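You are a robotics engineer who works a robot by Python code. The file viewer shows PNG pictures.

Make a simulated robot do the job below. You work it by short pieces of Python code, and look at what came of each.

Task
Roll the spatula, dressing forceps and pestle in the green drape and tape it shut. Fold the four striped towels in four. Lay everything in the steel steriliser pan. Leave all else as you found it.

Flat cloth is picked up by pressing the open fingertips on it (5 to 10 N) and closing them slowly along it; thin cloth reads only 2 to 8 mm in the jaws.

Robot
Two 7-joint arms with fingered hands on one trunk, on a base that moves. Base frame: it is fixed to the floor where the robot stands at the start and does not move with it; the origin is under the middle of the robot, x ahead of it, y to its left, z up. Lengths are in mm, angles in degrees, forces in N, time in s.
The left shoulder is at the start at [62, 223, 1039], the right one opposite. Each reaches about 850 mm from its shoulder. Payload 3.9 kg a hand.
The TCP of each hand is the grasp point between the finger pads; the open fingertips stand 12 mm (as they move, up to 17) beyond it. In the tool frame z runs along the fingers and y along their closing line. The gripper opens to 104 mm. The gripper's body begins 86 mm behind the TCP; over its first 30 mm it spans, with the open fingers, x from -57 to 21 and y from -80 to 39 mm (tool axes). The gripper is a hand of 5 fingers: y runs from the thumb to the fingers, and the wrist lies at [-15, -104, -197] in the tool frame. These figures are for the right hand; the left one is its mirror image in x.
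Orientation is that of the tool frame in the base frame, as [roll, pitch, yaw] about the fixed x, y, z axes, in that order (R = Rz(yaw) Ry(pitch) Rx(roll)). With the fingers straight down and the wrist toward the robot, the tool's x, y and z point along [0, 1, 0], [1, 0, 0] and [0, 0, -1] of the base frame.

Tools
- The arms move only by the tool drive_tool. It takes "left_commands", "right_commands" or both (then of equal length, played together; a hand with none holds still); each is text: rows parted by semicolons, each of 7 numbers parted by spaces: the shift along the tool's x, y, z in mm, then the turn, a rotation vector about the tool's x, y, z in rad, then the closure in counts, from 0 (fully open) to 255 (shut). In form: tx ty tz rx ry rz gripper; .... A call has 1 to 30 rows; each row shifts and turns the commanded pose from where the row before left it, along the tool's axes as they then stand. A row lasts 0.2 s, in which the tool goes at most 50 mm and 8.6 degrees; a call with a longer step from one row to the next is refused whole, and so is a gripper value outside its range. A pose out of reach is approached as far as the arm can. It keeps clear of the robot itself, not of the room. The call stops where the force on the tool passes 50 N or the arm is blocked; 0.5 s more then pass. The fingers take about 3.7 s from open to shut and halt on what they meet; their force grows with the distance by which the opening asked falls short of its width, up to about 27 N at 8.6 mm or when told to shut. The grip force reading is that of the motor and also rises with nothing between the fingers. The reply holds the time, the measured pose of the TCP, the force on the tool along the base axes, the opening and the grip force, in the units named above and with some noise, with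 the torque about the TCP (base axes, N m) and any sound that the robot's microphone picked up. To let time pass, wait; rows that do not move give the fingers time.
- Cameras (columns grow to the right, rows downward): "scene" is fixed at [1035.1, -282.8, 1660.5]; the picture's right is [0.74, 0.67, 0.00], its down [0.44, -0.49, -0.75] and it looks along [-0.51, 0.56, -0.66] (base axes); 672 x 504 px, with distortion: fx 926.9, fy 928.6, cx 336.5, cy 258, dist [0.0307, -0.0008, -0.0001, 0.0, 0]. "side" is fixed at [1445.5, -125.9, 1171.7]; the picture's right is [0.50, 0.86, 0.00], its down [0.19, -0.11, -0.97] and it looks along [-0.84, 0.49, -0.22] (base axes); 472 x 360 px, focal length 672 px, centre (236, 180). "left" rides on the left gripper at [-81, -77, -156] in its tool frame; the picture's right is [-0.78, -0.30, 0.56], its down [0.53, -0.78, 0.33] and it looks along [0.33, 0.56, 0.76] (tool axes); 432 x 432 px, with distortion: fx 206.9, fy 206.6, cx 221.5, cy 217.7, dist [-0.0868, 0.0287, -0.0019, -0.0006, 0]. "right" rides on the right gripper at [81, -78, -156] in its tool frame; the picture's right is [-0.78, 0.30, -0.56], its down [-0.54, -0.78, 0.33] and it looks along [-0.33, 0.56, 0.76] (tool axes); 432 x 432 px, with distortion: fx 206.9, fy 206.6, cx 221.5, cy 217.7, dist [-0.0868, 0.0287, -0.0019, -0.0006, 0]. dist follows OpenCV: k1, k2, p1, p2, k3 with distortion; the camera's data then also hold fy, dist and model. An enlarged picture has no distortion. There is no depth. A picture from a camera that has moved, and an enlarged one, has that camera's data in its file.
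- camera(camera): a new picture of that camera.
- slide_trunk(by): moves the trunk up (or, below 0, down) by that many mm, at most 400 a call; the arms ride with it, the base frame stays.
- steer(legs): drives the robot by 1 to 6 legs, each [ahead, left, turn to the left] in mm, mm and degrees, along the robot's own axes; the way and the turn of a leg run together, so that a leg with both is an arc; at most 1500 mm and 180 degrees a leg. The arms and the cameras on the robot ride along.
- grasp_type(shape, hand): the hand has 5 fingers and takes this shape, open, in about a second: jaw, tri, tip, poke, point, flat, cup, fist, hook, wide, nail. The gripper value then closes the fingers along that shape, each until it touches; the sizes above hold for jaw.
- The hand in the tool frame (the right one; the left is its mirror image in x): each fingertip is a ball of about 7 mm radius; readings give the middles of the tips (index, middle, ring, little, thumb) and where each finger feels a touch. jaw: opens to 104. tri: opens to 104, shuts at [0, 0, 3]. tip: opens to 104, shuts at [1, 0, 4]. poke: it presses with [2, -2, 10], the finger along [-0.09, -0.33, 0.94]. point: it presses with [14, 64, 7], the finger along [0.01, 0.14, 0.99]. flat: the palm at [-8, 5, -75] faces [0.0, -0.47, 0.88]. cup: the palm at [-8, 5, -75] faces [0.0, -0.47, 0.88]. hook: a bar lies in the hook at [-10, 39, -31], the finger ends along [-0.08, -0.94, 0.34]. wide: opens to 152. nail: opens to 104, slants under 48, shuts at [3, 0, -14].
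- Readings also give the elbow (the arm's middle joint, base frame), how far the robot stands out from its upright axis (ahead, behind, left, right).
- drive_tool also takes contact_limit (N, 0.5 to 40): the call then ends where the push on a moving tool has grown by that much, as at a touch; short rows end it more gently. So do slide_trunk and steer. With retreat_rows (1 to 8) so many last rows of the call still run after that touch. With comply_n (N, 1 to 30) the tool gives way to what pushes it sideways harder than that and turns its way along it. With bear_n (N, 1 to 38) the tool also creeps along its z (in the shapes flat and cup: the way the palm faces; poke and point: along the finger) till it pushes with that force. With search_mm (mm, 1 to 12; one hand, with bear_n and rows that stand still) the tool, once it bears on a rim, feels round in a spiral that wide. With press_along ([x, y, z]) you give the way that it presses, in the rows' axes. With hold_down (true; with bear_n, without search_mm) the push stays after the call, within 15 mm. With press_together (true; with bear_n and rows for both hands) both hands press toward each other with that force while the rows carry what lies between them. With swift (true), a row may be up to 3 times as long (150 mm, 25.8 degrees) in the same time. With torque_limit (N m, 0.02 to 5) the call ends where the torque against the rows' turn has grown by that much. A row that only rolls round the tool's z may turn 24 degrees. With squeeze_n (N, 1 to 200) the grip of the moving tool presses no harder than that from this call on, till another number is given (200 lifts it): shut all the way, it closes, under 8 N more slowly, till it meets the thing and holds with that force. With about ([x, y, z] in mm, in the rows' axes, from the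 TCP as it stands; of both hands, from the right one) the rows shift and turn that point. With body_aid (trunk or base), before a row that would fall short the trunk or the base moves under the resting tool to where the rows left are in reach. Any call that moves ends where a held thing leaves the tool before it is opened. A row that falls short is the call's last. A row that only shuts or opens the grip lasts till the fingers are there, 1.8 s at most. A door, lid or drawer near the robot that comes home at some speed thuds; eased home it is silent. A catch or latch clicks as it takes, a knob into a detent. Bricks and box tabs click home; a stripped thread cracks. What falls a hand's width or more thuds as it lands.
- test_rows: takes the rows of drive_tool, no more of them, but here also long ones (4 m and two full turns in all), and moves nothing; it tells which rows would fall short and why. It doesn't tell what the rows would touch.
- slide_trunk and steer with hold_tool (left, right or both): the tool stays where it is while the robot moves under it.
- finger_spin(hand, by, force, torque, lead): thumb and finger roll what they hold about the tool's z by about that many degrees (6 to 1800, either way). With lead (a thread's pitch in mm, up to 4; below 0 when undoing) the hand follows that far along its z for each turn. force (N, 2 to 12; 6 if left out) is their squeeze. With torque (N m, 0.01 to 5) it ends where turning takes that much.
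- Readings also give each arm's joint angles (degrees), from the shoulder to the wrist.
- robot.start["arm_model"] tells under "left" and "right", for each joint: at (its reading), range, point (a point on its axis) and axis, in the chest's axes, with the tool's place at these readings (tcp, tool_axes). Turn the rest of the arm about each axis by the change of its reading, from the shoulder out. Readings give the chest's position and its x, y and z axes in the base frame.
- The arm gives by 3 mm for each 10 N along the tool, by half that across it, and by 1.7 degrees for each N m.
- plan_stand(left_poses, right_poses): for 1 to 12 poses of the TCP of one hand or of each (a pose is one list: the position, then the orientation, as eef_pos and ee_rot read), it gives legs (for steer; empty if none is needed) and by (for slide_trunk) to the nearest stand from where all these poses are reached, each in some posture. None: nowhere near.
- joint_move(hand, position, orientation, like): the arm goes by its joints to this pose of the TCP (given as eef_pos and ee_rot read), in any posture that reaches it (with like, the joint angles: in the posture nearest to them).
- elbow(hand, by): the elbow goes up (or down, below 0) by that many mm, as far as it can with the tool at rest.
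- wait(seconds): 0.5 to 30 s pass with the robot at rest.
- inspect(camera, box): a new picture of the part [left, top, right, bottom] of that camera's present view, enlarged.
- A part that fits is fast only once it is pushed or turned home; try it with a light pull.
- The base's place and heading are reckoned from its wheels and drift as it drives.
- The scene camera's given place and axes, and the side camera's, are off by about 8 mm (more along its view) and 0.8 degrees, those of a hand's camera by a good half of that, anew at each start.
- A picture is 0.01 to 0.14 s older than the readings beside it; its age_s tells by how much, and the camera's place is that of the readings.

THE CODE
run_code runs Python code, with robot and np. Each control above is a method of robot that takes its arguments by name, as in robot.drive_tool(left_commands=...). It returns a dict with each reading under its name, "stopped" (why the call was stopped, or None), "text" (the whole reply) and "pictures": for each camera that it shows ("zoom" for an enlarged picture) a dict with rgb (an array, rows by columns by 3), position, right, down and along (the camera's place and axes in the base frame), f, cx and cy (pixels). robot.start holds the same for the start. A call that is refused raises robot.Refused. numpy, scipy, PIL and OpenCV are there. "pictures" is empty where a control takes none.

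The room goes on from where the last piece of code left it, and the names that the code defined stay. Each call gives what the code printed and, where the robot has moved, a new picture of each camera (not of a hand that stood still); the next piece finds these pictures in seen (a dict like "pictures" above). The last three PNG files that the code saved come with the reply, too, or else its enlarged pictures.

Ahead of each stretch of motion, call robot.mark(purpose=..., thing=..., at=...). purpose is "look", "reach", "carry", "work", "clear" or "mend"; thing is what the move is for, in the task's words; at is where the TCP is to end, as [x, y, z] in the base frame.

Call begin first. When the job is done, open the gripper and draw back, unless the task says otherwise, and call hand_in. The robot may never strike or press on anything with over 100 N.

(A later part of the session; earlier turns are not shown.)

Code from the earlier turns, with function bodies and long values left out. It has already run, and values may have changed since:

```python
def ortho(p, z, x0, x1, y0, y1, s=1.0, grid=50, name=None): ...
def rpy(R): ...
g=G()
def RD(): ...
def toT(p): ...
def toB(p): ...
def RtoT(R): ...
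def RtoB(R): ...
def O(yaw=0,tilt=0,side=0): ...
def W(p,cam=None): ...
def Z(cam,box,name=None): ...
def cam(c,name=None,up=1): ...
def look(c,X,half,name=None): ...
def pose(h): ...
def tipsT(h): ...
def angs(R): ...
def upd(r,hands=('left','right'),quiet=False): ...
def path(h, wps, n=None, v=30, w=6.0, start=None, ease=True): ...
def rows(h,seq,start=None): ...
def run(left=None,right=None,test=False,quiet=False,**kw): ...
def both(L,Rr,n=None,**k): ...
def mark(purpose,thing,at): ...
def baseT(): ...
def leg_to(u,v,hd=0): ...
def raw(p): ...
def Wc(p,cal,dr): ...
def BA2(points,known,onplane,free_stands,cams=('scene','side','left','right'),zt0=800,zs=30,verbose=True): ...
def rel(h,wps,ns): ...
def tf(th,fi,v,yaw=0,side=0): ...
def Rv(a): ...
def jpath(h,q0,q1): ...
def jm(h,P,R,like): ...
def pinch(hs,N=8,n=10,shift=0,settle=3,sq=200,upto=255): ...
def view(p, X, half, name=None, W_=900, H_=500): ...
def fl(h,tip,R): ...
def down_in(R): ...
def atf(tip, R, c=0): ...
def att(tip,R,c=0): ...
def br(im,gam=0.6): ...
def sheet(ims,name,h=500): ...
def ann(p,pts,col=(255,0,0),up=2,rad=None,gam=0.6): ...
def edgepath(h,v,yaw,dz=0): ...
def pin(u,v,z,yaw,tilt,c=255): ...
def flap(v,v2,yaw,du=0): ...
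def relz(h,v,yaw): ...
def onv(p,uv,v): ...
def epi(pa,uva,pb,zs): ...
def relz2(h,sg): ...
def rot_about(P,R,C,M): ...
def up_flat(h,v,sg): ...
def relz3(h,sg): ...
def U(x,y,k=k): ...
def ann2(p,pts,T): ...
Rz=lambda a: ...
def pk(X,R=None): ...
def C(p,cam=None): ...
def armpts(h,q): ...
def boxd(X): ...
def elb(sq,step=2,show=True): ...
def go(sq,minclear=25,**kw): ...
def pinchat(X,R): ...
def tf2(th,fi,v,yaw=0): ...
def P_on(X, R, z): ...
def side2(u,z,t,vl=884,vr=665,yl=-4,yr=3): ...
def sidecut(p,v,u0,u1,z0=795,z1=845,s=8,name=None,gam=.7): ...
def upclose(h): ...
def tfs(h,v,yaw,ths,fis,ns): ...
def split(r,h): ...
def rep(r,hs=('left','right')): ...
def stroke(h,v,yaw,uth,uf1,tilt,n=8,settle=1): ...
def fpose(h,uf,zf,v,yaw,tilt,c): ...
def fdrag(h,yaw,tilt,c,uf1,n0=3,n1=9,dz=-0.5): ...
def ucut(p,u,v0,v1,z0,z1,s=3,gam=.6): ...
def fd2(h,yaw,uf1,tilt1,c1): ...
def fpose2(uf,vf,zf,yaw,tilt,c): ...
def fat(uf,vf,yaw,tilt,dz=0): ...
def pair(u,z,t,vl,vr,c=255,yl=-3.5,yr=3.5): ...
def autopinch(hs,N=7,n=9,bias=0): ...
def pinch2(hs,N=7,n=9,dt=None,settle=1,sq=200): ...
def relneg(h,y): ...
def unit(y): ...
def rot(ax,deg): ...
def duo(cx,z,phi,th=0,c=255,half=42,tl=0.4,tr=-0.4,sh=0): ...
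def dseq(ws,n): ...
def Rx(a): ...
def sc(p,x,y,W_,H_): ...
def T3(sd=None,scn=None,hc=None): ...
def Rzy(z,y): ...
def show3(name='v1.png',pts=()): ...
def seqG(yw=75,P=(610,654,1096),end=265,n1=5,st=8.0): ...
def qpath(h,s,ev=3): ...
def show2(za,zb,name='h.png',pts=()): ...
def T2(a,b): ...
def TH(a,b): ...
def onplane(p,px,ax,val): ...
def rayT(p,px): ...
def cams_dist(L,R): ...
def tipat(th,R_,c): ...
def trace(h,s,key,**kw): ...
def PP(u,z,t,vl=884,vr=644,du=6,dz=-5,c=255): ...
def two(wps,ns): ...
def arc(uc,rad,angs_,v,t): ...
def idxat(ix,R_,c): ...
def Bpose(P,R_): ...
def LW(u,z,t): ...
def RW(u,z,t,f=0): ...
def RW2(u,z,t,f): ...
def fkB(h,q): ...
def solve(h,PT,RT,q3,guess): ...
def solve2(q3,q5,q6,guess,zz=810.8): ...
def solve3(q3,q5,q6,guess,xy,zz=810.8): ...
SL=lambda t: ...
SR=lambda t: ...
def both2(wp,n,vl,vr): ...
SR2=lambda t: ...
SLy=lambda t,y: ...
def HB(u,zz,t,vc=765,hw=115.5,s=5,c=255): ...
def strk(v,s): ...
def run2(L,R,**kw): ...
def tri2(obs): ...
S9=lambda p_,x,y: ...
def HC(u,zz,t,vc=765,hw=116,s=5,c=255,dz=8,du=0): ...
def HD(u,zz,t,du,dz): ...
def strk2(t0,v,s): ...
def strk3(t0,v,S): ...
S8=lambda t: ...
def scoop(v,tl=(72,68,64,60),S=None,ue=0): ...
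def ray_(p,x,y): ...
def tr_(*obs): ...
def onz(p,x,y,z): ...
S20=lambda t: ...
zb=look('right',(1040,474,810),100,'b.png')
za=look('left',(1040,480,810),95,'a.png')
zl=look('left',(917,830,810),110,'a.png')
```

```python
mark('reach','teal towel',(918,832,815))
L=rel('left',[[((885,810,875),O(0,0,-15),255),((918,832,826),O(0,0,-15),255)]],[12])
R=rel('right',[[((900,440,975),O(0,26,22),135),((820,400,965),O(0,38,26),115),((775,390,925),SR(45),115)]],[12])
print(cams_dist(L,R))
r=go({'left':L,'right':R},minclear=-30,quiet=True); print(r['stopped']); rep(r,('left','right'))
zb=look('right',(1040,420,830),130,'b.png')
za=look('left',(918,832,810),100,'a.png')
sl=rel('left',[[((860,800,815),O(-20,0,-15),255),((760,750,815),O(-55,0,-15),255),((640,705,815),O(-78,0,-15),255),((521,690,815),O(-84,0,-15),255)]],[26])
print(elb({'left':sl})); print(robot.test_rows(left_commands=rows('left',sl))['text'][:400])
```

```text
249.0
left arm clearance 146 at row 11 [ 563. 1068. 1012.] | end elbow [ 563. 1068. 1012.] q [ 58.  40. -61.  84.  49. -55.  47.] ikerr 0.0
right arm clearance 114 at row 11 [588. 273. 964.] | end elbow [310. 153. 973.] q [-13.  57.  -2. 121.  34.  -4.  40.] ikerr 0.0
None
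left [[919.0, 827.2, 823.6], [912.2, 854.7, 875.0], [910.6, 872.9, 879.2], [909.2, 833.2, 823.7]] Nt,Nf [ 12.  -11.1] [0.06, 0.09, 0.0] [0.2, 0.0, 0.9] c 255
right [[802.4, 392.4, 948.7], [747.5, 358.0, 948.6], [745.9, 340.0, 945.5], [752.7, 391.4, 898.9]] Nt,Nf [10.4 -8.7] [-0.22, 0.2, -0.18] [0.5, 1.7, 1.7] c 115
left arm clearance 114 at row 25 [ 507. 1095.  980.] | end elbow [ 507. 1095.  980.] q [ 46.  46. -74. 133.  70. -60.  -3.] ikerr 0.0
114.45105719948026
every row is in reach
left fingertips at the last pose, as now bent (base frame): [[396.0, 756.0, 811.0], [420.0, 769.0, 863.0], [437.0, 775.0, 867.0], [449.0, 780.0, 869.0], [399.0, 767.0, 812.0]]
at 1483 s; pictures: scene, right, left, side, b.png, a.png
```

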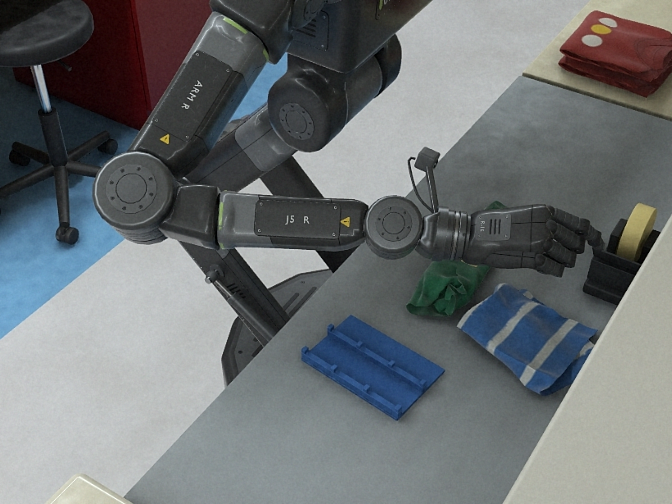

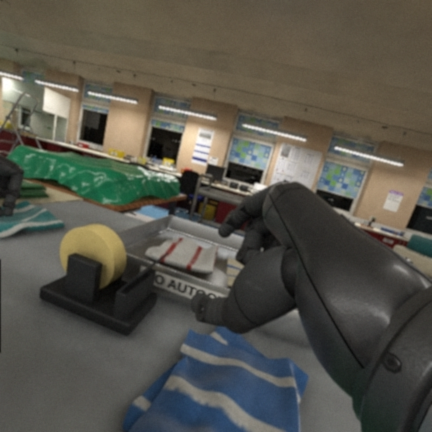

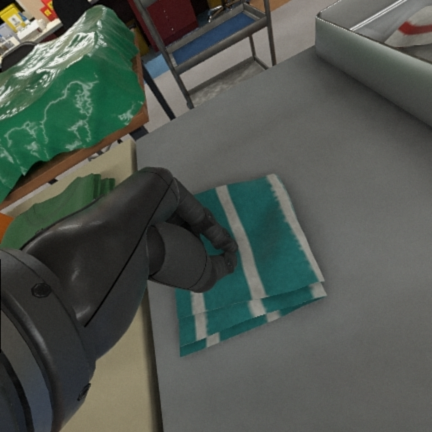

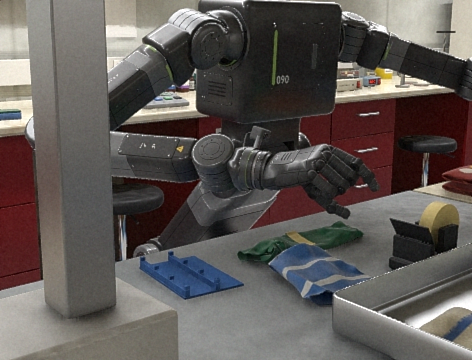

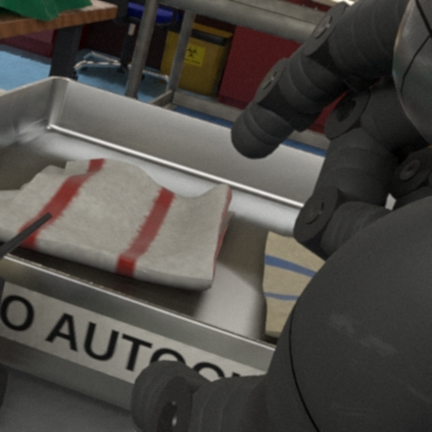

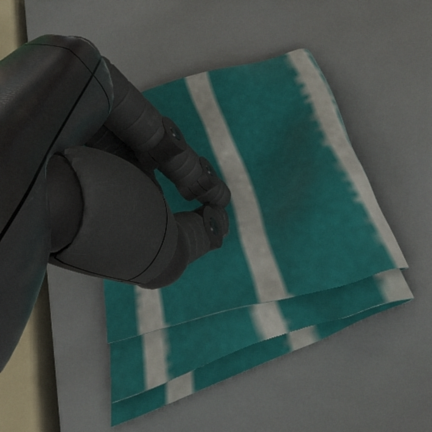

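```python
ortho(za,810,810,1020,730,940,s=4,grid=20,name='o2.png')
s=rel('left',[((920,831,816),O(0,0,-15),255)]*2,[2,2])
r=run(left=s,bear_n=4,quiet=True); rep(r,('left',))
mark('carry','teal towel',(521,690,815))
z=pose('left')[0][2]
sl=rel('left',[[((860,800,z),O(-20,0,-15),255),((760,750,z),O(-55,0,-15),255),((640,705,z),O(-78,0,-15),255),((545,692,z),O(-84,0,-15),255)]],[25])
r=run(left=sl,bear_n=4,quiet=True); rep(r,('left',)); print(r['stopped'])
ps=cam('scene'); ortho(ps,810,400,670,560,830,s=3,grid=25,name='o1.png')
zl=look('left',(540,690,812),110,'b.png')
ortho(zl,810,420,660,580,820,s=3.6,grid=20,name='o3.png')
```

```text
left [[919.9, 823.5, 815.2], [917.3, 855.1, 869.5], [914.6, 871.9, 872.0], [919.1, 835.6, 813.3]] Nt,Nf [-123.2  123.8] [0.06, 0.08, -0.01] [0.4, 0.0, 0.7] c 255
left [[540.8, 693.3, 827.6], [569.6, 698.7, 878.8], [586.0, 704.1, 880.7], [554.3, 694.8, 828.5]] Nt,Nf [-71.7  72.4] [0.07, 0.04, -0.05] [0.6, 0.1, 0.7] c 255
None
at 1490 s; pictures: scene, left, side, o1.png, b.png, o3.png
```

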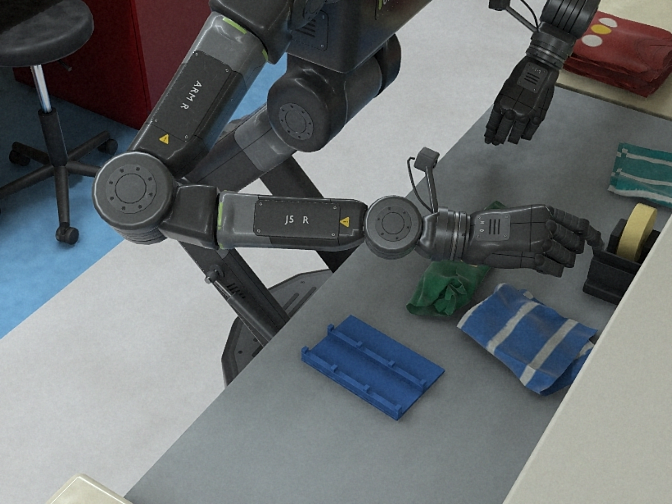

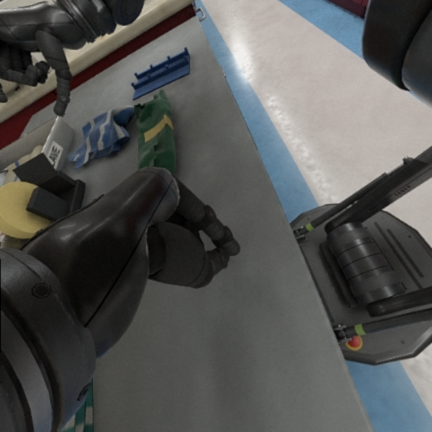

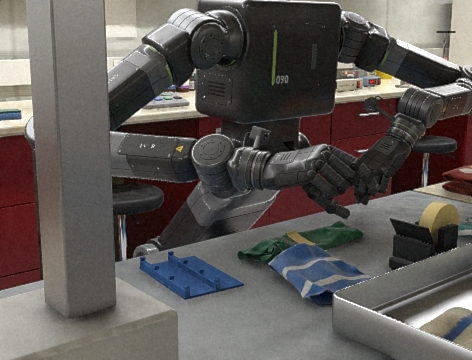

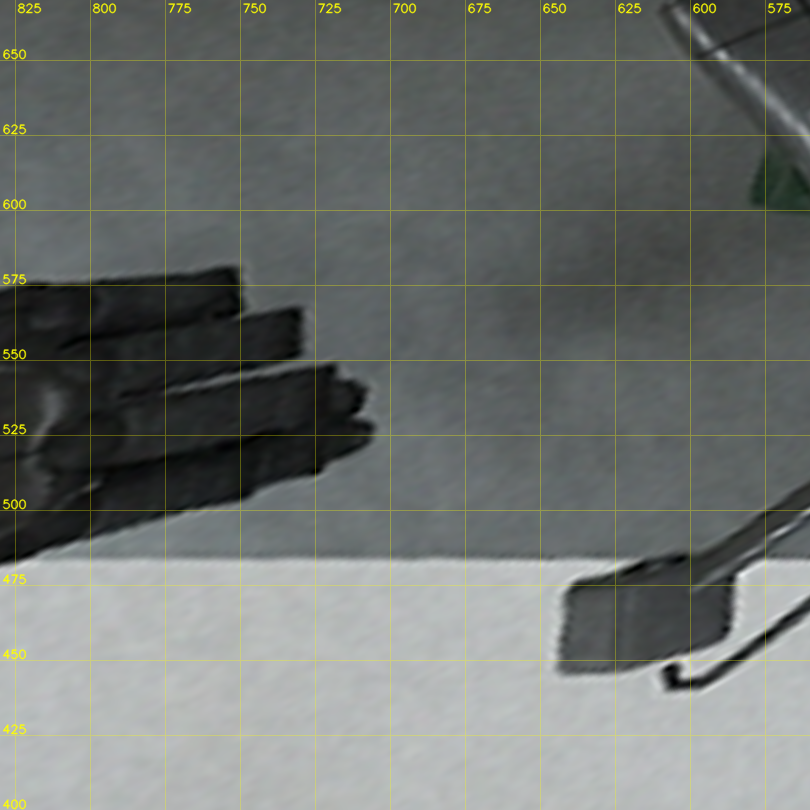

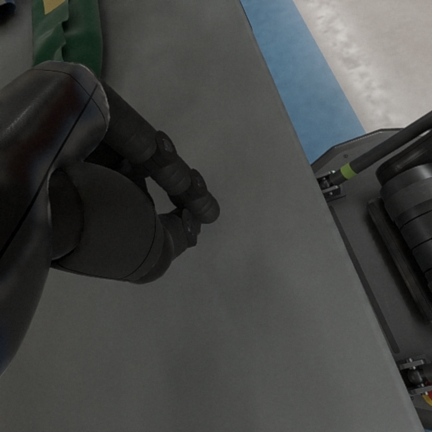

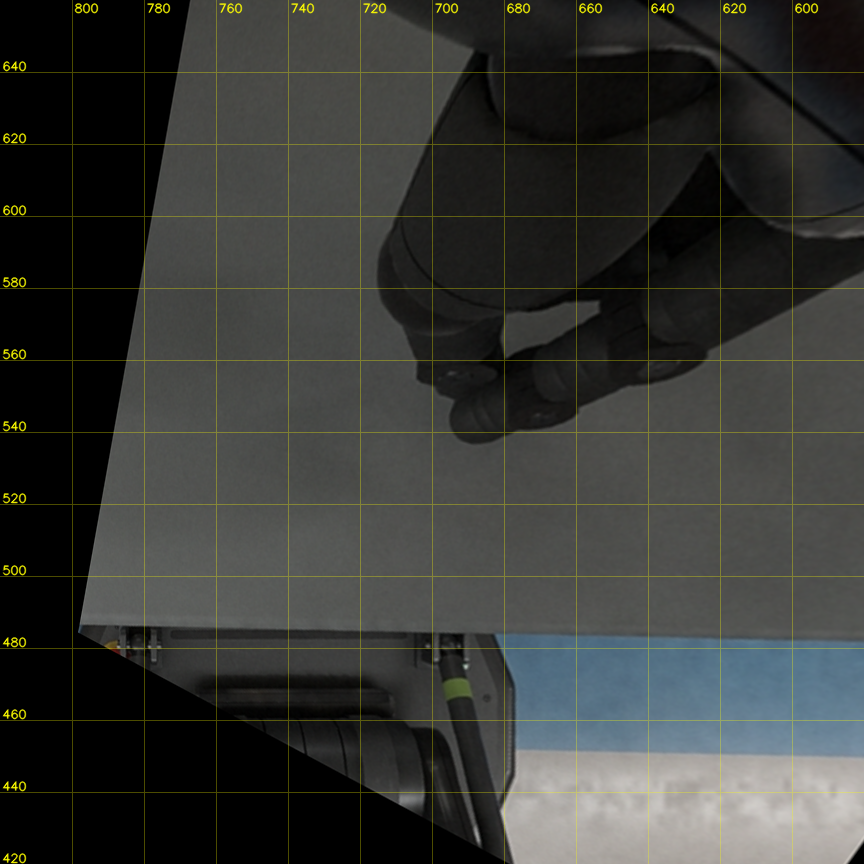

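```python
print(g.st['text'][:1500])
za=look('scene',(770,760,810),100,'a.png')
ps=cam('scene'); ortho(ps,810,620,890,620,890,s=3,grid=25,name='o1.png')
zr=look('right',(780,760,810),110,'b.png')
```

```text
t: 1489.6
left_eef_pos: [425.8, 766.5, 829.5]
left_ee_rot: [-179.7, 14.5, 15.3]
left_wrist_force: [0.6, 0.1, 0.7]
left_moment: [0.07, 0.04, -0.05]
left_opening: 0.0
left_finger_force: 3.0
left_shape: tip
left_fingertips: [[-6.6, -0.4, 3.7], [8.8, -3.0, -53.2], [24.7, -6.6, -59.2], [37.0, -6.8, -66.4], [6.3, -0.5, -0.6]]
left_joint angles: [61.5, 47.4, -85.3, 130.3, 77.4, -53.1, -2.1]
left_elbow: [356.0, 1168.0, 1030.0]
right_eef_pos: [697.9, 502.7, 926.2]
right_ee_rot: [130.7, -22.0, 122.4]
right_wrist_force: [0.5, 1.9, 1.5]
right_moment: [-0.2, 0.18, -0.2]
right_opening: 55.2
right_finger_force: 0.1
right_shape: tip
right_fingertips: [[0.3, 34.8, 3.4], [-8.9, -4.2, -47.5], [-24.8, -7.5, -56.0], [-35.8, -7.3, -62.4], [-1.0, -35.6, 3.2]]
right_joint angles: [-12.3, 58.7, -3.5, 120.9, 4.5, -4.1, 71.4]
right_elbow: [280.0, 191.0, 983.0]
left joints allow a turn about the tool's z of: [190.0, -140.0]
trunk travel left (down, up): [-269.0, 122.0]
robot x, y, heading: [200.1, 690.0, 8.7]
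stands out: [500.0, 380.0, 520.0, 580.0]
chest position: [187.4, 684.4, 1154.7]
chest axes: [[0.9861, 0.1566, -0.0546], [-0.1568, 0.9876, 0.0007], [0.0541, 0.0078, 0.9985]]
stops so far: 1
at 1490 s; pictures: a.png, o1.png, b.png
```

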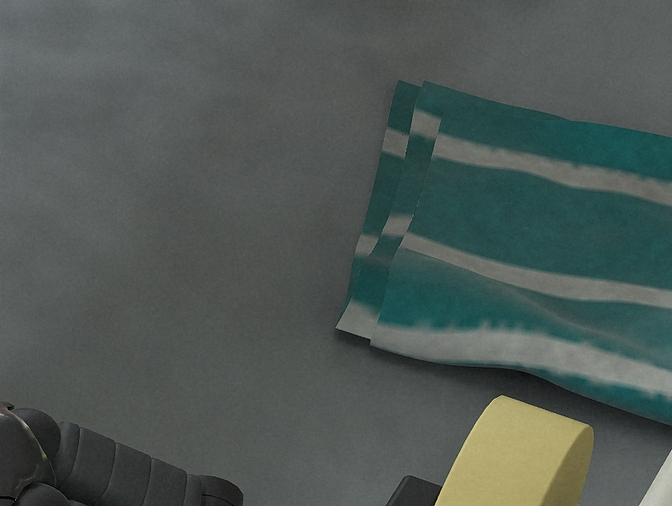

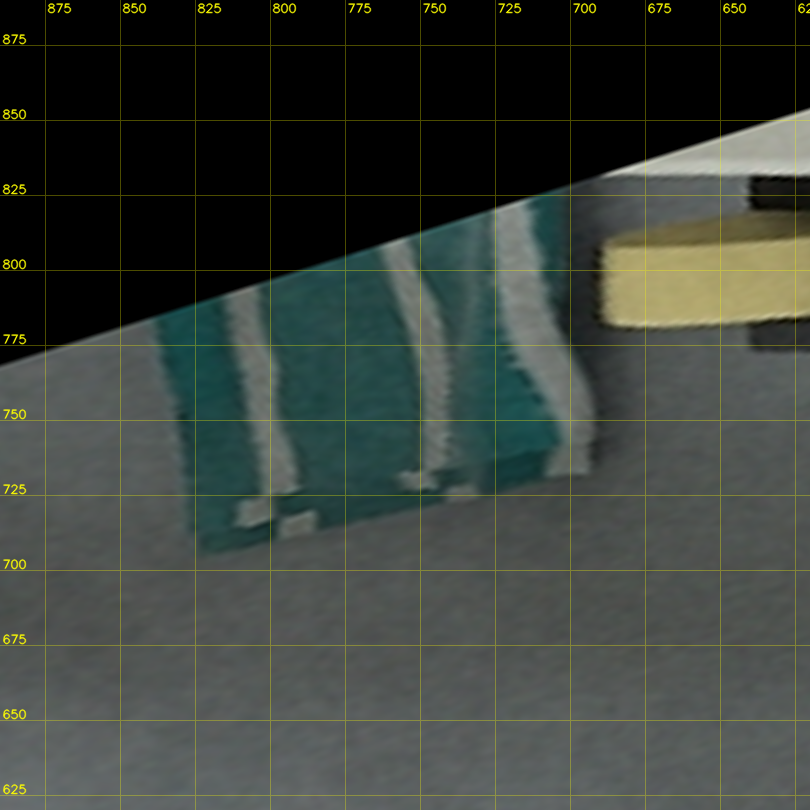

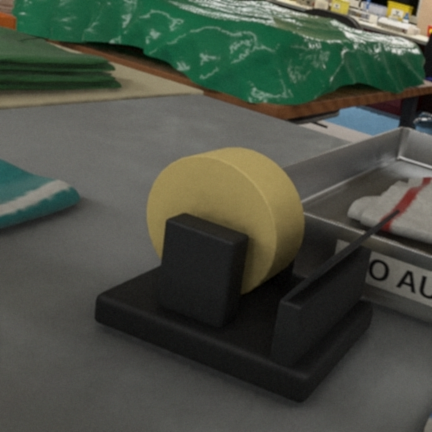

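```python
mark('mend','teal towel',(795,757,815))
L=rel('left',[[((600,705,860),O(-68,0,-15),232),((720,738,868),O(-20,0,-15),232),((785,755,845),O(8,0,-15),232),((795,757,827),O(10,0,-15),232)]],[18])
r=go({'left':L},minclear=-30,quiet=True); print(r['stopped']); rep(r,('left',))
zl=look('left',(795,765,810),110,'a.png')
ortho(zl,810,680,900,660,880,s=4,grid=20,name='o1.png')
```

```text
left arm clearance 135 at row 0 [ 521. 1097. 1001.] | end elbow [ 547. 1075. 1003.] q [ 56.  42. -71. 114.  28. -74.  86.] ikerr 0.0
None
left [[806.6, 756.1, 821.9], [789.1, 776.0, 868.5], [782.4, 793.4, 872.1], [782.7, 752.9, 822.8]] Nt,Nf [ 6.8 -5.8] [0.03, 0.13, -0.03] [0.5, 0.1, 1.0] c 232
at 1494 s; pictures: scene, left, side, a.png, o1.png
```

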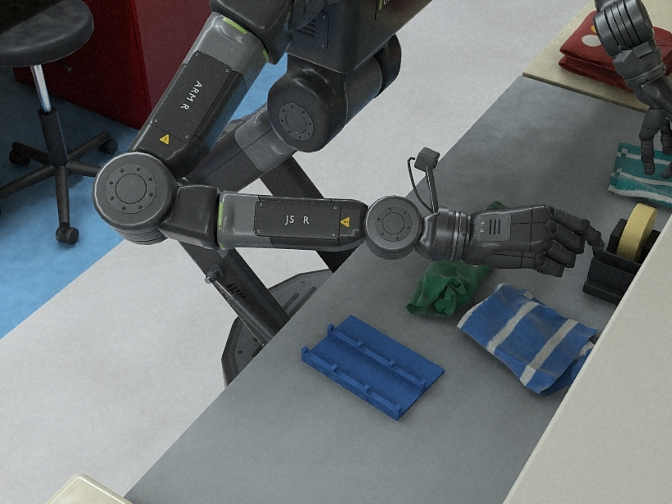

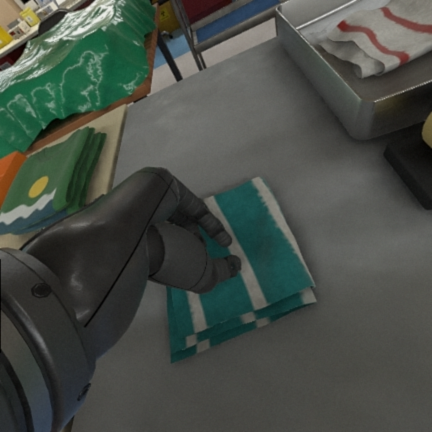

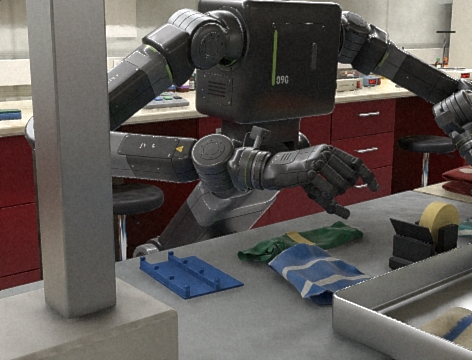

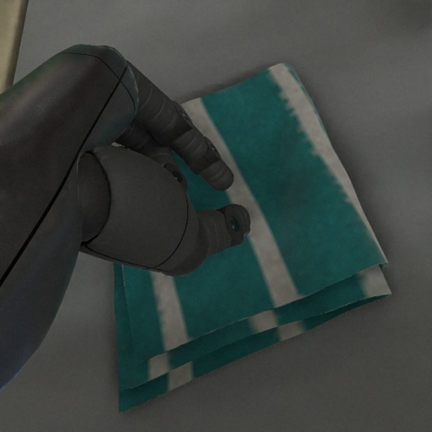

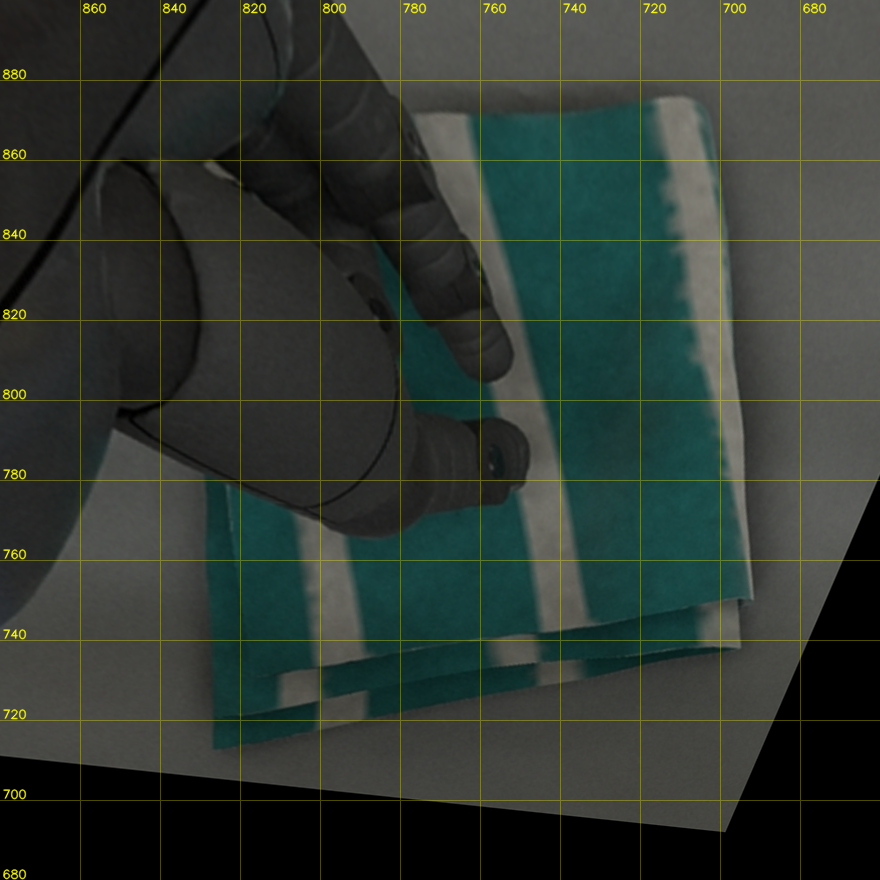

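```python
s=rel('left',[((803,756,817),O(10,0,-15),232)]*2,[2,3])
r=run(left=s,bear_n=4,quiet=True); rep(r,('left',))
if r['left_wrist_force'][2]>2.8:
    mark('carry','teal towel',(509,690,815))
    z=pose('left')[0][2]
    sl=rel('left',[[((760,745,z),O(-15,0,-15),232),((700,725,z),O(-50,0,-15),232),((630,705,z),O(-76,0,-15),232),((570,695,z),O(-84,0,-15),232)]],[20])
    r=run(left=sl,bear_n=4,quiet=True); rep(r,('left',)); print(r['stopped'])
ps=cam('scene'); ortho(ps,810,450,720,560,830,s=3,grid=25,name='o1.png')
zl=look('left',(570,690,812),120,'b.png')
ortho(zl,810,460,700,580,820,s=3.6,grid=20,name='o3.png')
```

```text
left [[813.3, 755.7, 813.5], [795.4, 775.2, 860.1], [788.4, 792.5, 863.8], [789.4, 752.4, 814.2]] Nt,Nf [ 4.  -3.3] [0.03, 0.08, 0.0] [0.2, 0.1, 0.8] c 232
at 1495 s; pictures: scene, left, side, o1.png, b.png, o3.png
```

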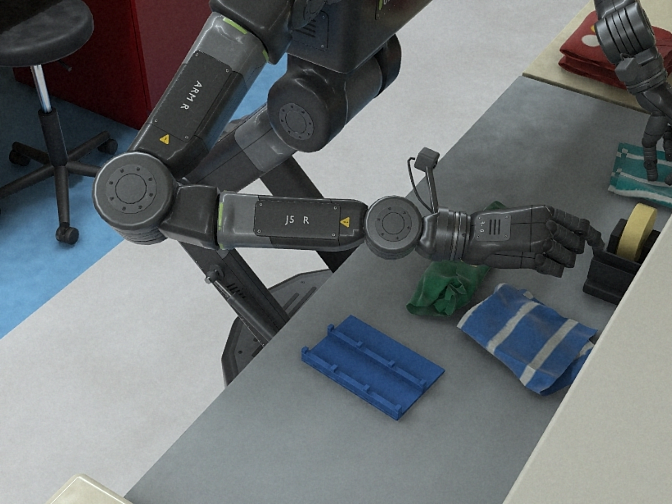

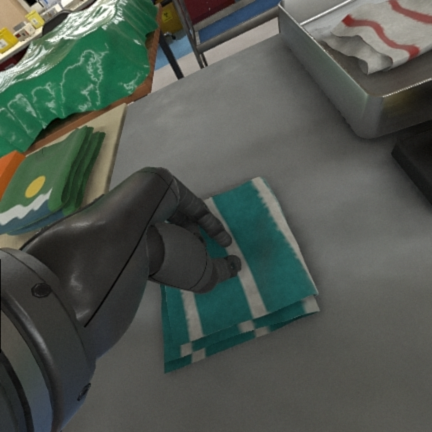

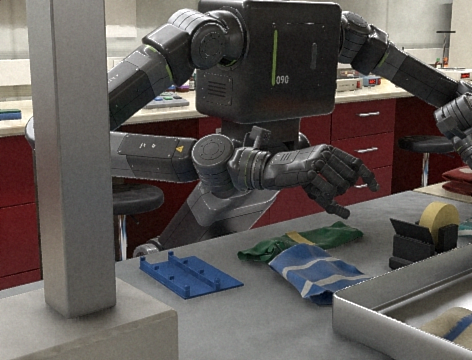

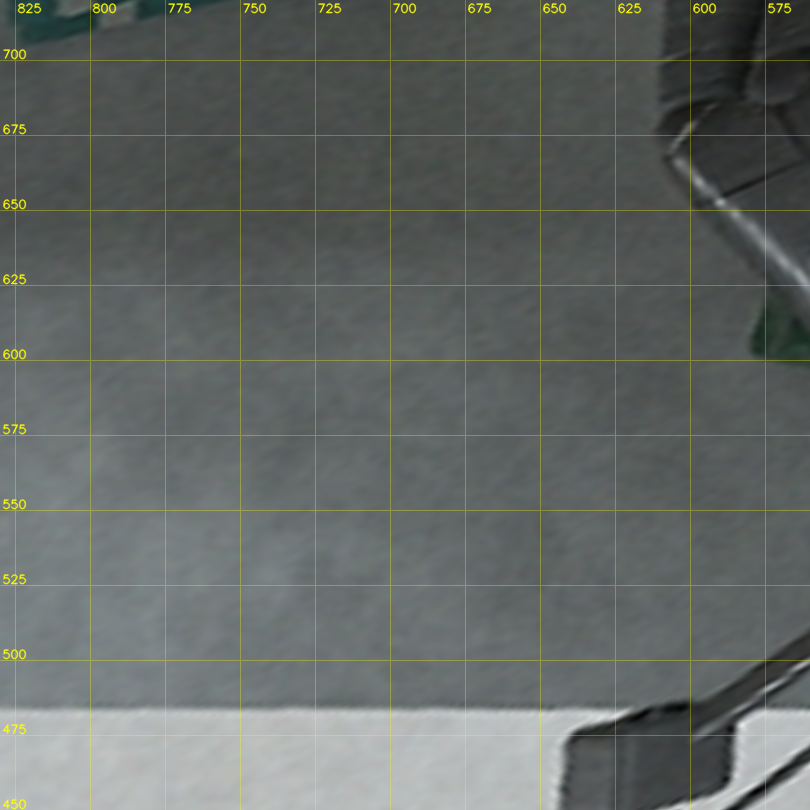

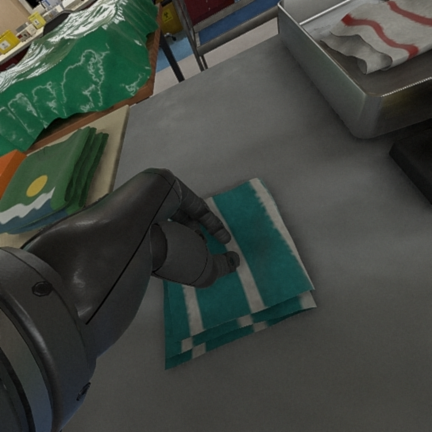

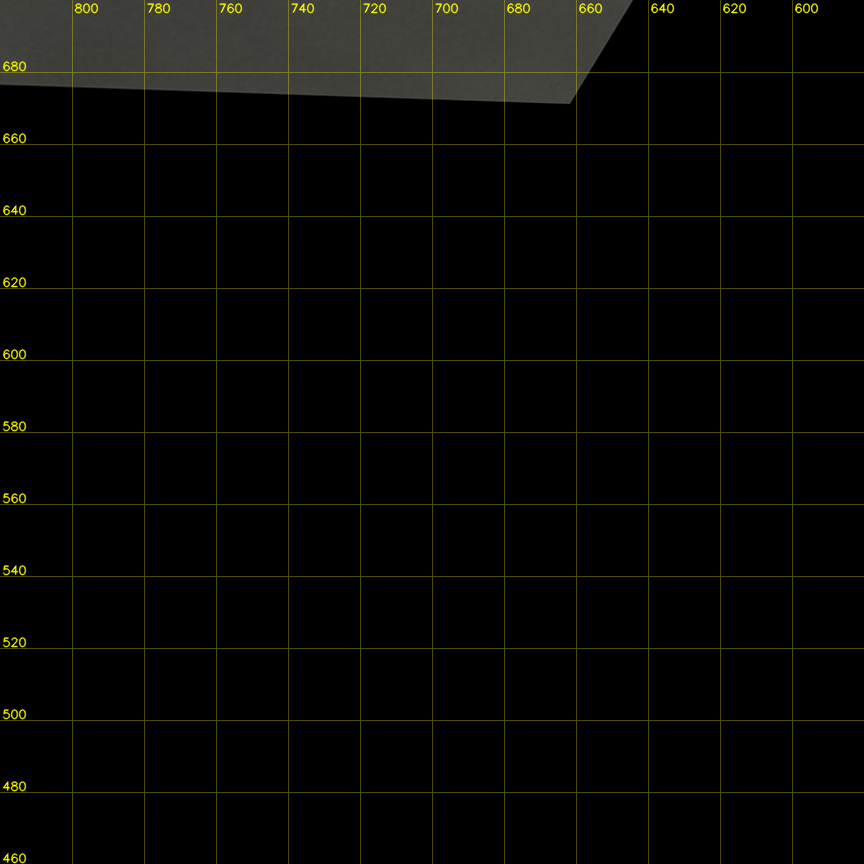

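```python
print(r['text'][:900]); print([k for k in r.keys()])
zl=look('left',(1050,535,812),60,'a.png')
```

```text
t: 1494.9
left_eef_pos: [667.2, 868.0, 816.8]
left_ee_rot: [180.0, 14.8, 109.1]
left_wrist_force: [0.2, 0.1, 0.8]
left_mean force: [0.46, 0.1, 0.75]
left_moment: [0.03, 0.08, 0.0]
left_opening: 8.0
left_finger_force: 0.2
left_shape: tip
left_fingertips: [[-0.9, 10.6, 3.7], [8.7, -3.7, -47.1], [25.4, -7.5, -55.3], [37.3, -8.7, -61.7], [-0.3, -13.5, 2.8]]
left_joint angles: [55.3, 40.5, -71.7, 112.2, 26.9, -72.6, 85.8]
left_elbow: [368.0, 1141.0, 997.0]
right_eef_pos: [698.2, 502.7, 926.1]
right_ee_rot: [130.7, -22.0, 122.4]
right_wrist_force: [0.5, 1.9, 1.6]
right_mean force: [0.52, 1.85, 1.66]
right_moment: [-0.21, 0.19, -0.2]
right_opening: 55.2
right_finger_force: 0.1
right_shape: tip
right_fingertips: [[0.3, 34.8, 3.4], [-8.9, -4.2, -47.5], [-24.8, -7.5, -56.0], [-35.8, -7.3, -62.4], [-1.0, -35.6, 3.2]]
right_joint angles: [-12.3, 58.8, -3.4, 121.0, 4.5, -4.1, 71.4]
right_elbow: [280.
['stopped', 'text', 't', 'left_eef_pos', 'left_ee_rot', 'left_wrist_force', 'left_mean force', 'left_moment', 'left_opening', 'left_finger_force', 'left_shape', 'left_fingertips', 'left_joint angles', 'left_elbow', 'right_eef_pos', 'right_ee_rot', 'right_wrist_force', 'right_mean force', 'right_moment', 'right_opening', 'right_finger_force', 'right_shape', 'right_fingertips', 'right_joint angles', 'right_elbow', "left joints allow a turn about the tool's z of", 'trunk travel left (down, up)', 'robot x, y, heading', 'stands out', 'chest position', 'chest axes', 'stops so far', 'pictures']
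at 1495 s; pictures: a.png
```

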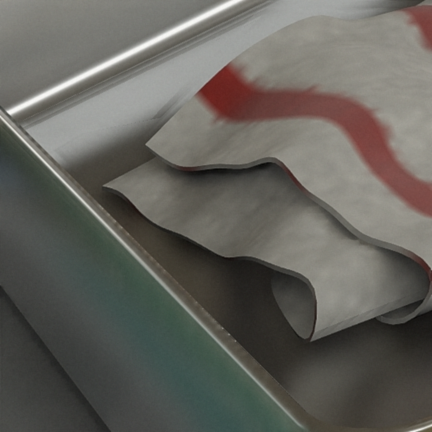

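```python
print('white L3 edge',[onz(zl,*p_,804) for p_ in [(310,338),(285,308),(272,285)]],'L2',[onz(zl,*p_,808) for p_ in [(105,186),(160,228),(225,257)]])
s=rel('left',[((803,756,816),O(10,0,-15),208),((803,756,815),O(10,0,-15),208)],[2,3])
r=run(left=s,bear_n=4,quiet=True); rep(r,('left',))
if r['left_wrist_force'][2]>2.8:
    mark('carry','teal towel',(509,690,815))
    z=pose('left')[0][2]
    sl=rel('left',[[((760,745,z),O(-15,0,-15),208),((700,725,z),O(-50,0,-15),208),((630,705,z),O(-76,0,-15),208),((570,695,z),O(-84,0,-15),208)]],[20])
    r=run(left=sl,bear_n=4,quiet=True); rep(r,('left',)); print(r['stopped'])
ps=cam('scene'); ortho(ps,810,450,720,560,830,s=3,grid=25,name='o1.png')
zl=look('left',(*pose('left')[0][:2],812),120,'b.png')
ortho(zl,810,460,700,580,820,s=3.6,grid=20,name='o3.png')
```

```text
white L3 edge [array([981., 541., 804.]), array([998., 540., 804.]), array([1010.,  537.,  804.])] L2 [array([1094.,  551.,  808.]), array([1056.,  549.,  808.]), array([1026.,  543.,  808.])]
left [[819.6, 758.2, 810.9], [796.1, 776.1, 857.3], [789.2, 792.8, 861.5], [786.1, 751.9, 812.9]] Nt,Nf [ 6.  -1.5] [0.02, 0.13, -0.03] [1.0, 0.3, 4.5] c 208
left [[576.2, 678.7, 817.7], [593.4, 700.7, 865.2], [611.1, 705.9, 869.5], [571.3, 711.9, 818.2]] Nt,Nf [ 2.8 -1.8] [0.06, 0.01, -0.02] [0.4, 0.3, 1.0] c 208
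stopped in row 20 (left hand): the held thing left the tool; the commanded pose is now the measured one
at 1501 s; pictures: scene, left, side, o1.png, b.png, o3.png
```

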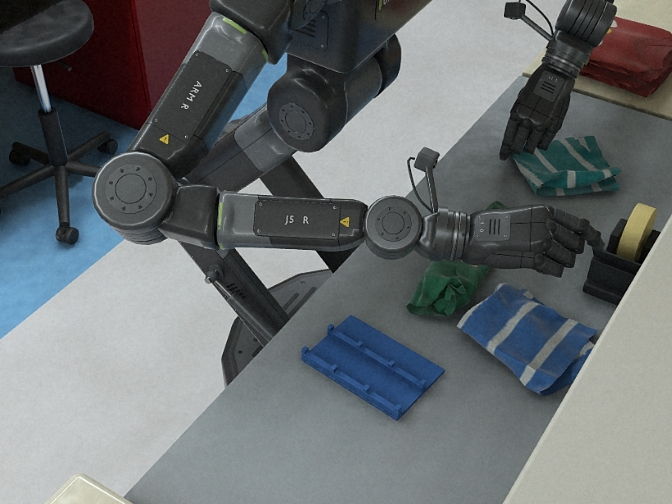

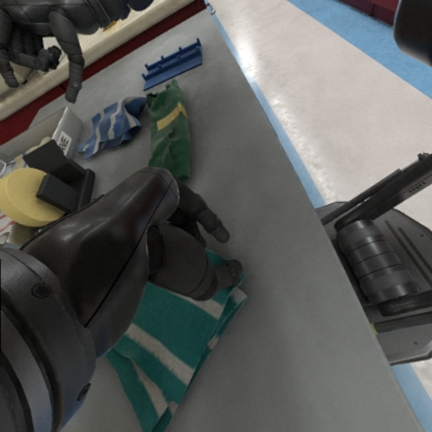

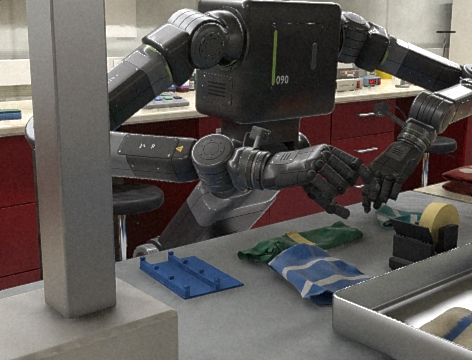

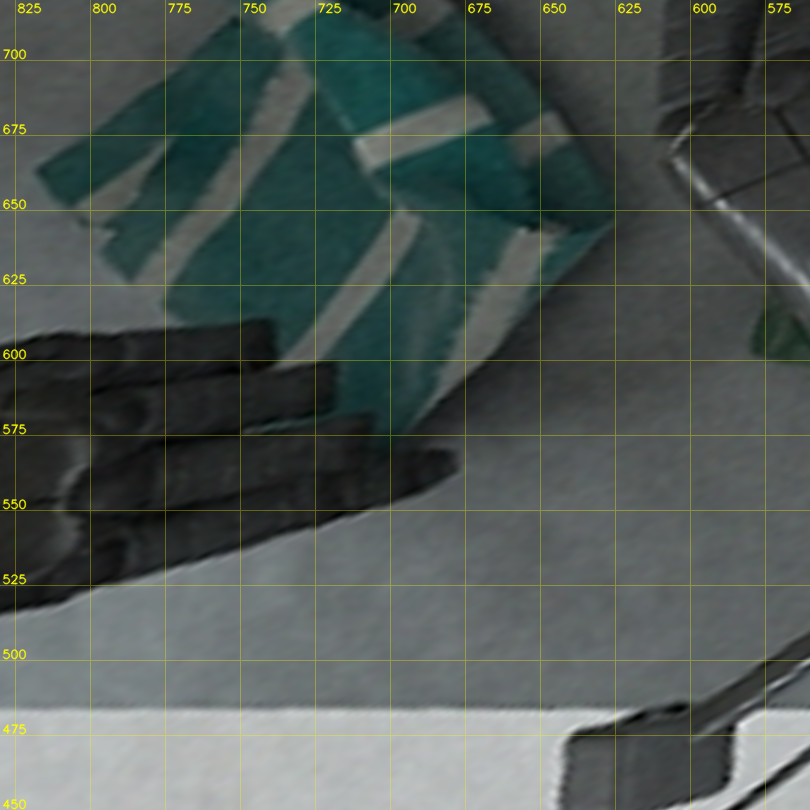

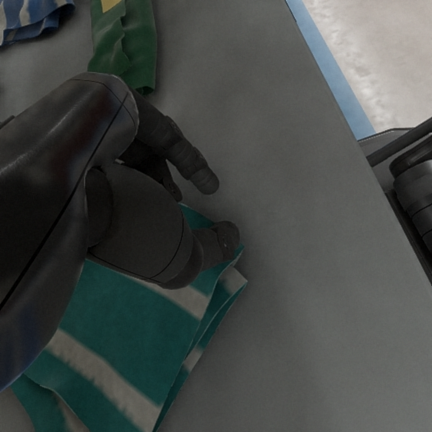

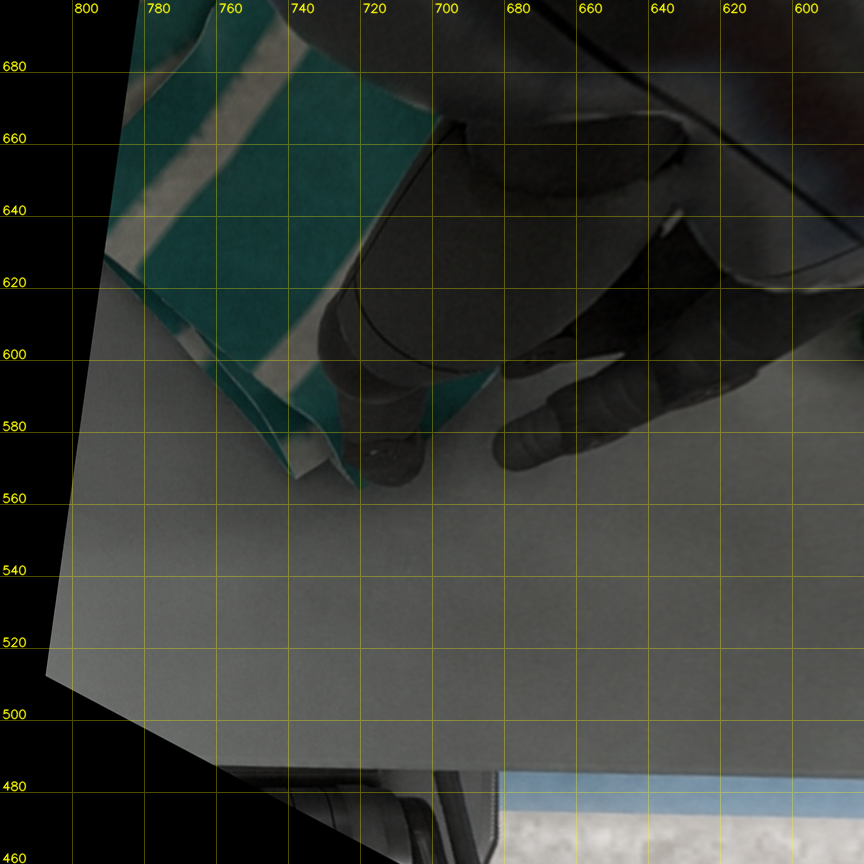

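```python
print(r['text'][:700])
za=look('scene',(655,725,812),85,'a.png')
zc=look('side',(655,725,812),70,'c.png')
zl=look('left',(640,750,812),110,'b.png')
```

```text
t: 1501.4
left_eef_pos: [451.9, 772.0, 821.5]
left_ee_rot: [179.9, 14.5, 16.0]
left_wrist_force: [0.4, 0.3, 1.0]
left_moment: [0.06, 0.01, -0.02]
left_opening: 20.7
left_finger_force: 0.1
left_shape: tip
left_fingertips: [[0.4, 16.3, 3.8], [7.6, -3.4, -47.1], [24.2, -6.4, -55.9], [37.3, -8.7, -61.7], [-0.5, -17.2, 3.5]]
left_joint angles: [62.8, 46.8, -85.9, 125.1, 81.3, -51.4, -6.9]
left_elbow: [361.0, 1167.0, 1033.0]
right_eef_pos: [697.9, 502.7, 926.2]
right_ee_rot: [130.7, -22.0, 122.4]
right_wrist_force: [0.6, 1.8, 1.7]
right_moment: [-0.23, 0.2, -0.18]
right_opening: 55.2
right_finger_force: 0.0
right_shape: tip
right_fingertips: [[0.3, 34.8, 3.4], [-8.9, -4.2, -47.5], [-24.8, -7.5, -5
at 1501 s; pictures: a.png, c.png, b.png
```

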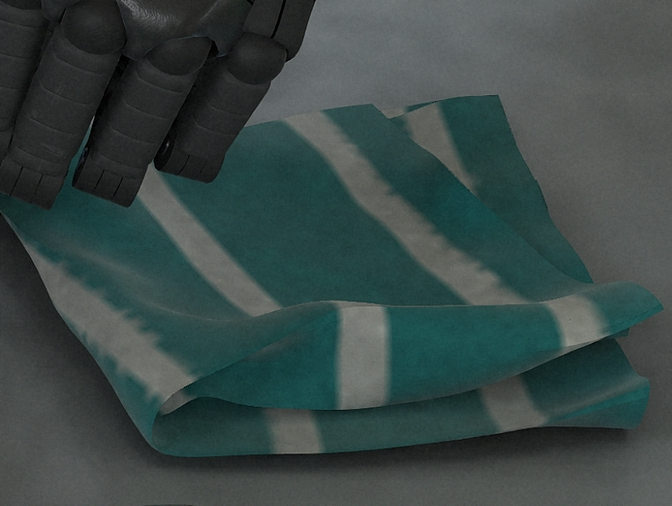

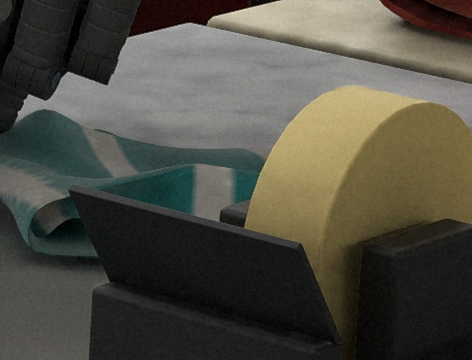

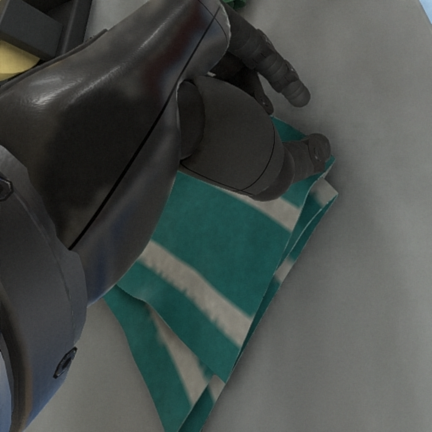

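```python
mark('mend','teal towel',(640,715,870))
L=rel('left',[[((574,694,845),O(-82,0,-15),200),((600,700,868),O(-60,0,-12),180),((630,712,872),O(-35,0,-8),160)]],[11])
r=go({'left':L},minclear=-30,quiet=True); print(r['stopped']); rep(r,('left',))
za=look('scene',(645,725,812),85,'a.png')
zl=look('left',(645,730,812),125,'b.png')
ortho(zl,812,540,770,610,840,s=4,grid=20,name='o1.png')
```

```text
left arm clearance 136 at row 0 [ 528. 1093. 1002.] | end elbow [ 536. 1106. 1036.] q [ 61.  49. -78. 140.  41. -69.  58.] ikerr 0.0
None
left [[652.2, 695.7, 868.3], [635.9, 725.1, 917.6], [643.5, 741.3, 923.9], [608.0, 726.7, 869.2]] Nt,Nf [ 1.9 -1. ] [0.02, 0.06, -0.04] [0.2, 0.5, 0.9] c 160
at 1504 s; pictures: scene, left, side, a.png, b.png, o1.png
```

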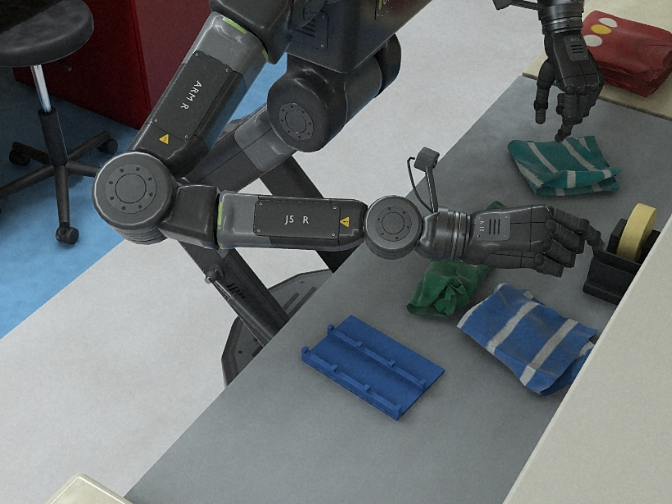

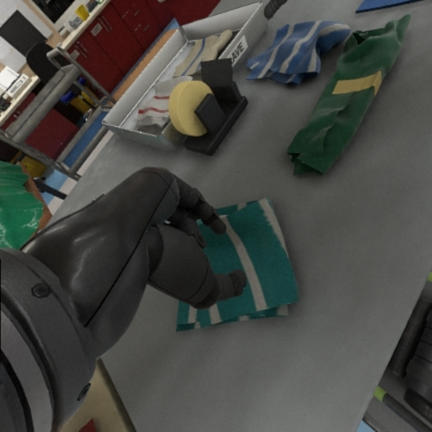

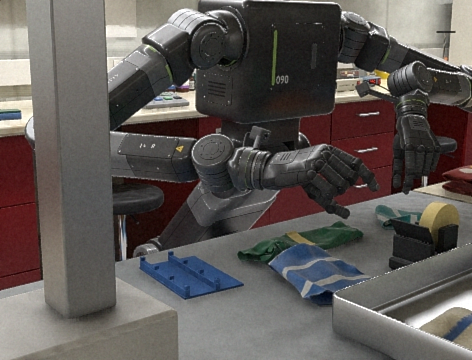

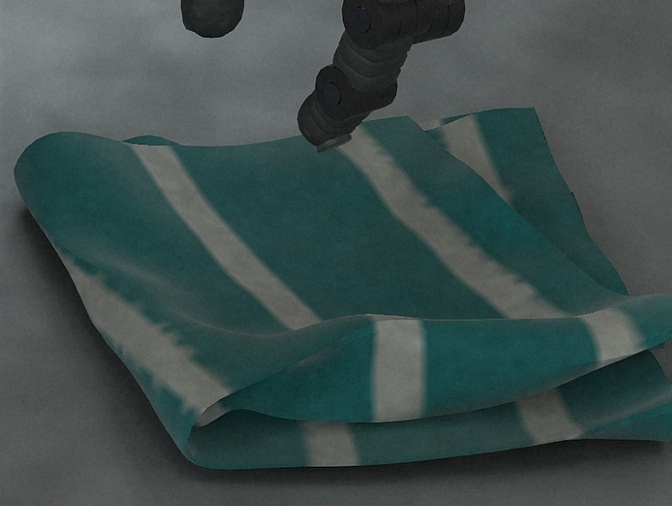

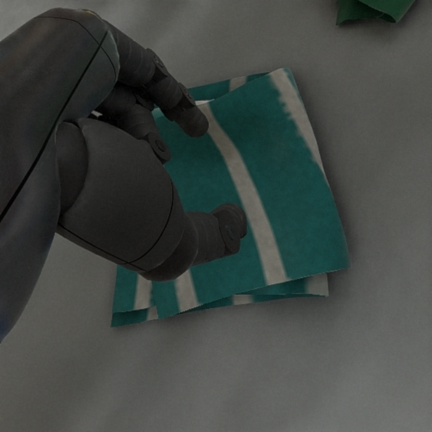

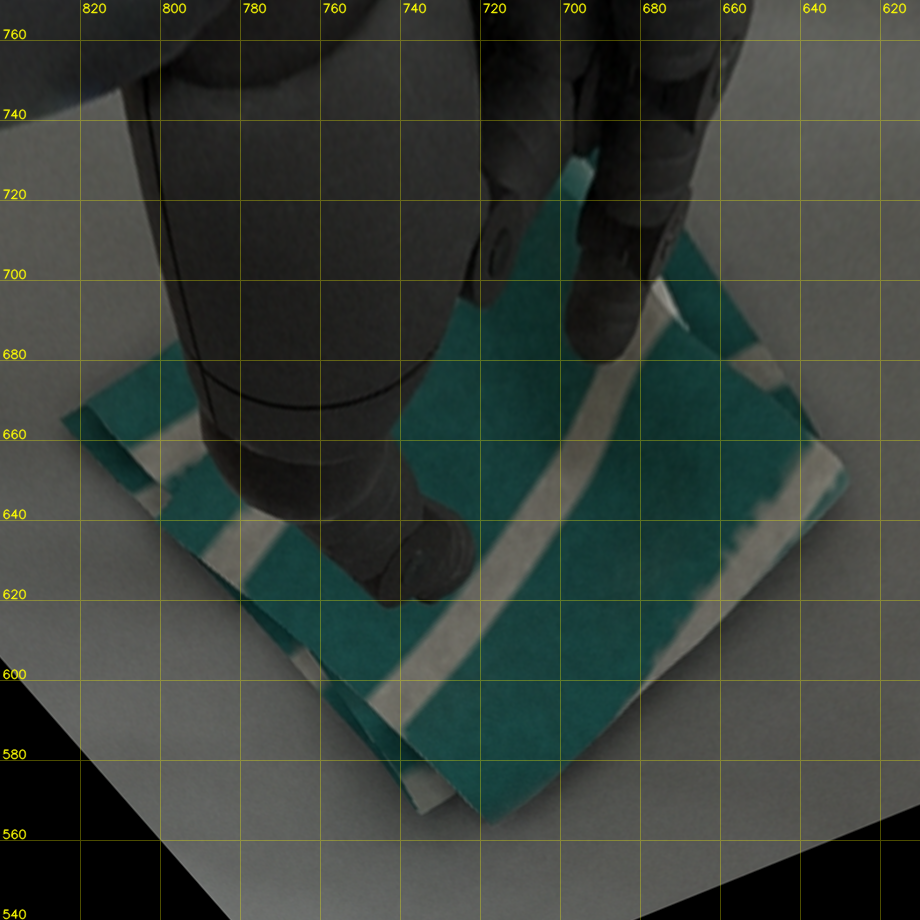

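```python
za=look('scene',(700,700,818),50,'a.png')
zc=look('side',(690,690,818),50,'c.png')
zr=look('right',(690,700,818),80,'b.png')
print(zr['position'])
```

```text
[602.8 376.4 996.3]
at 1504 s; pictures: a.png, c.png, b.png
```

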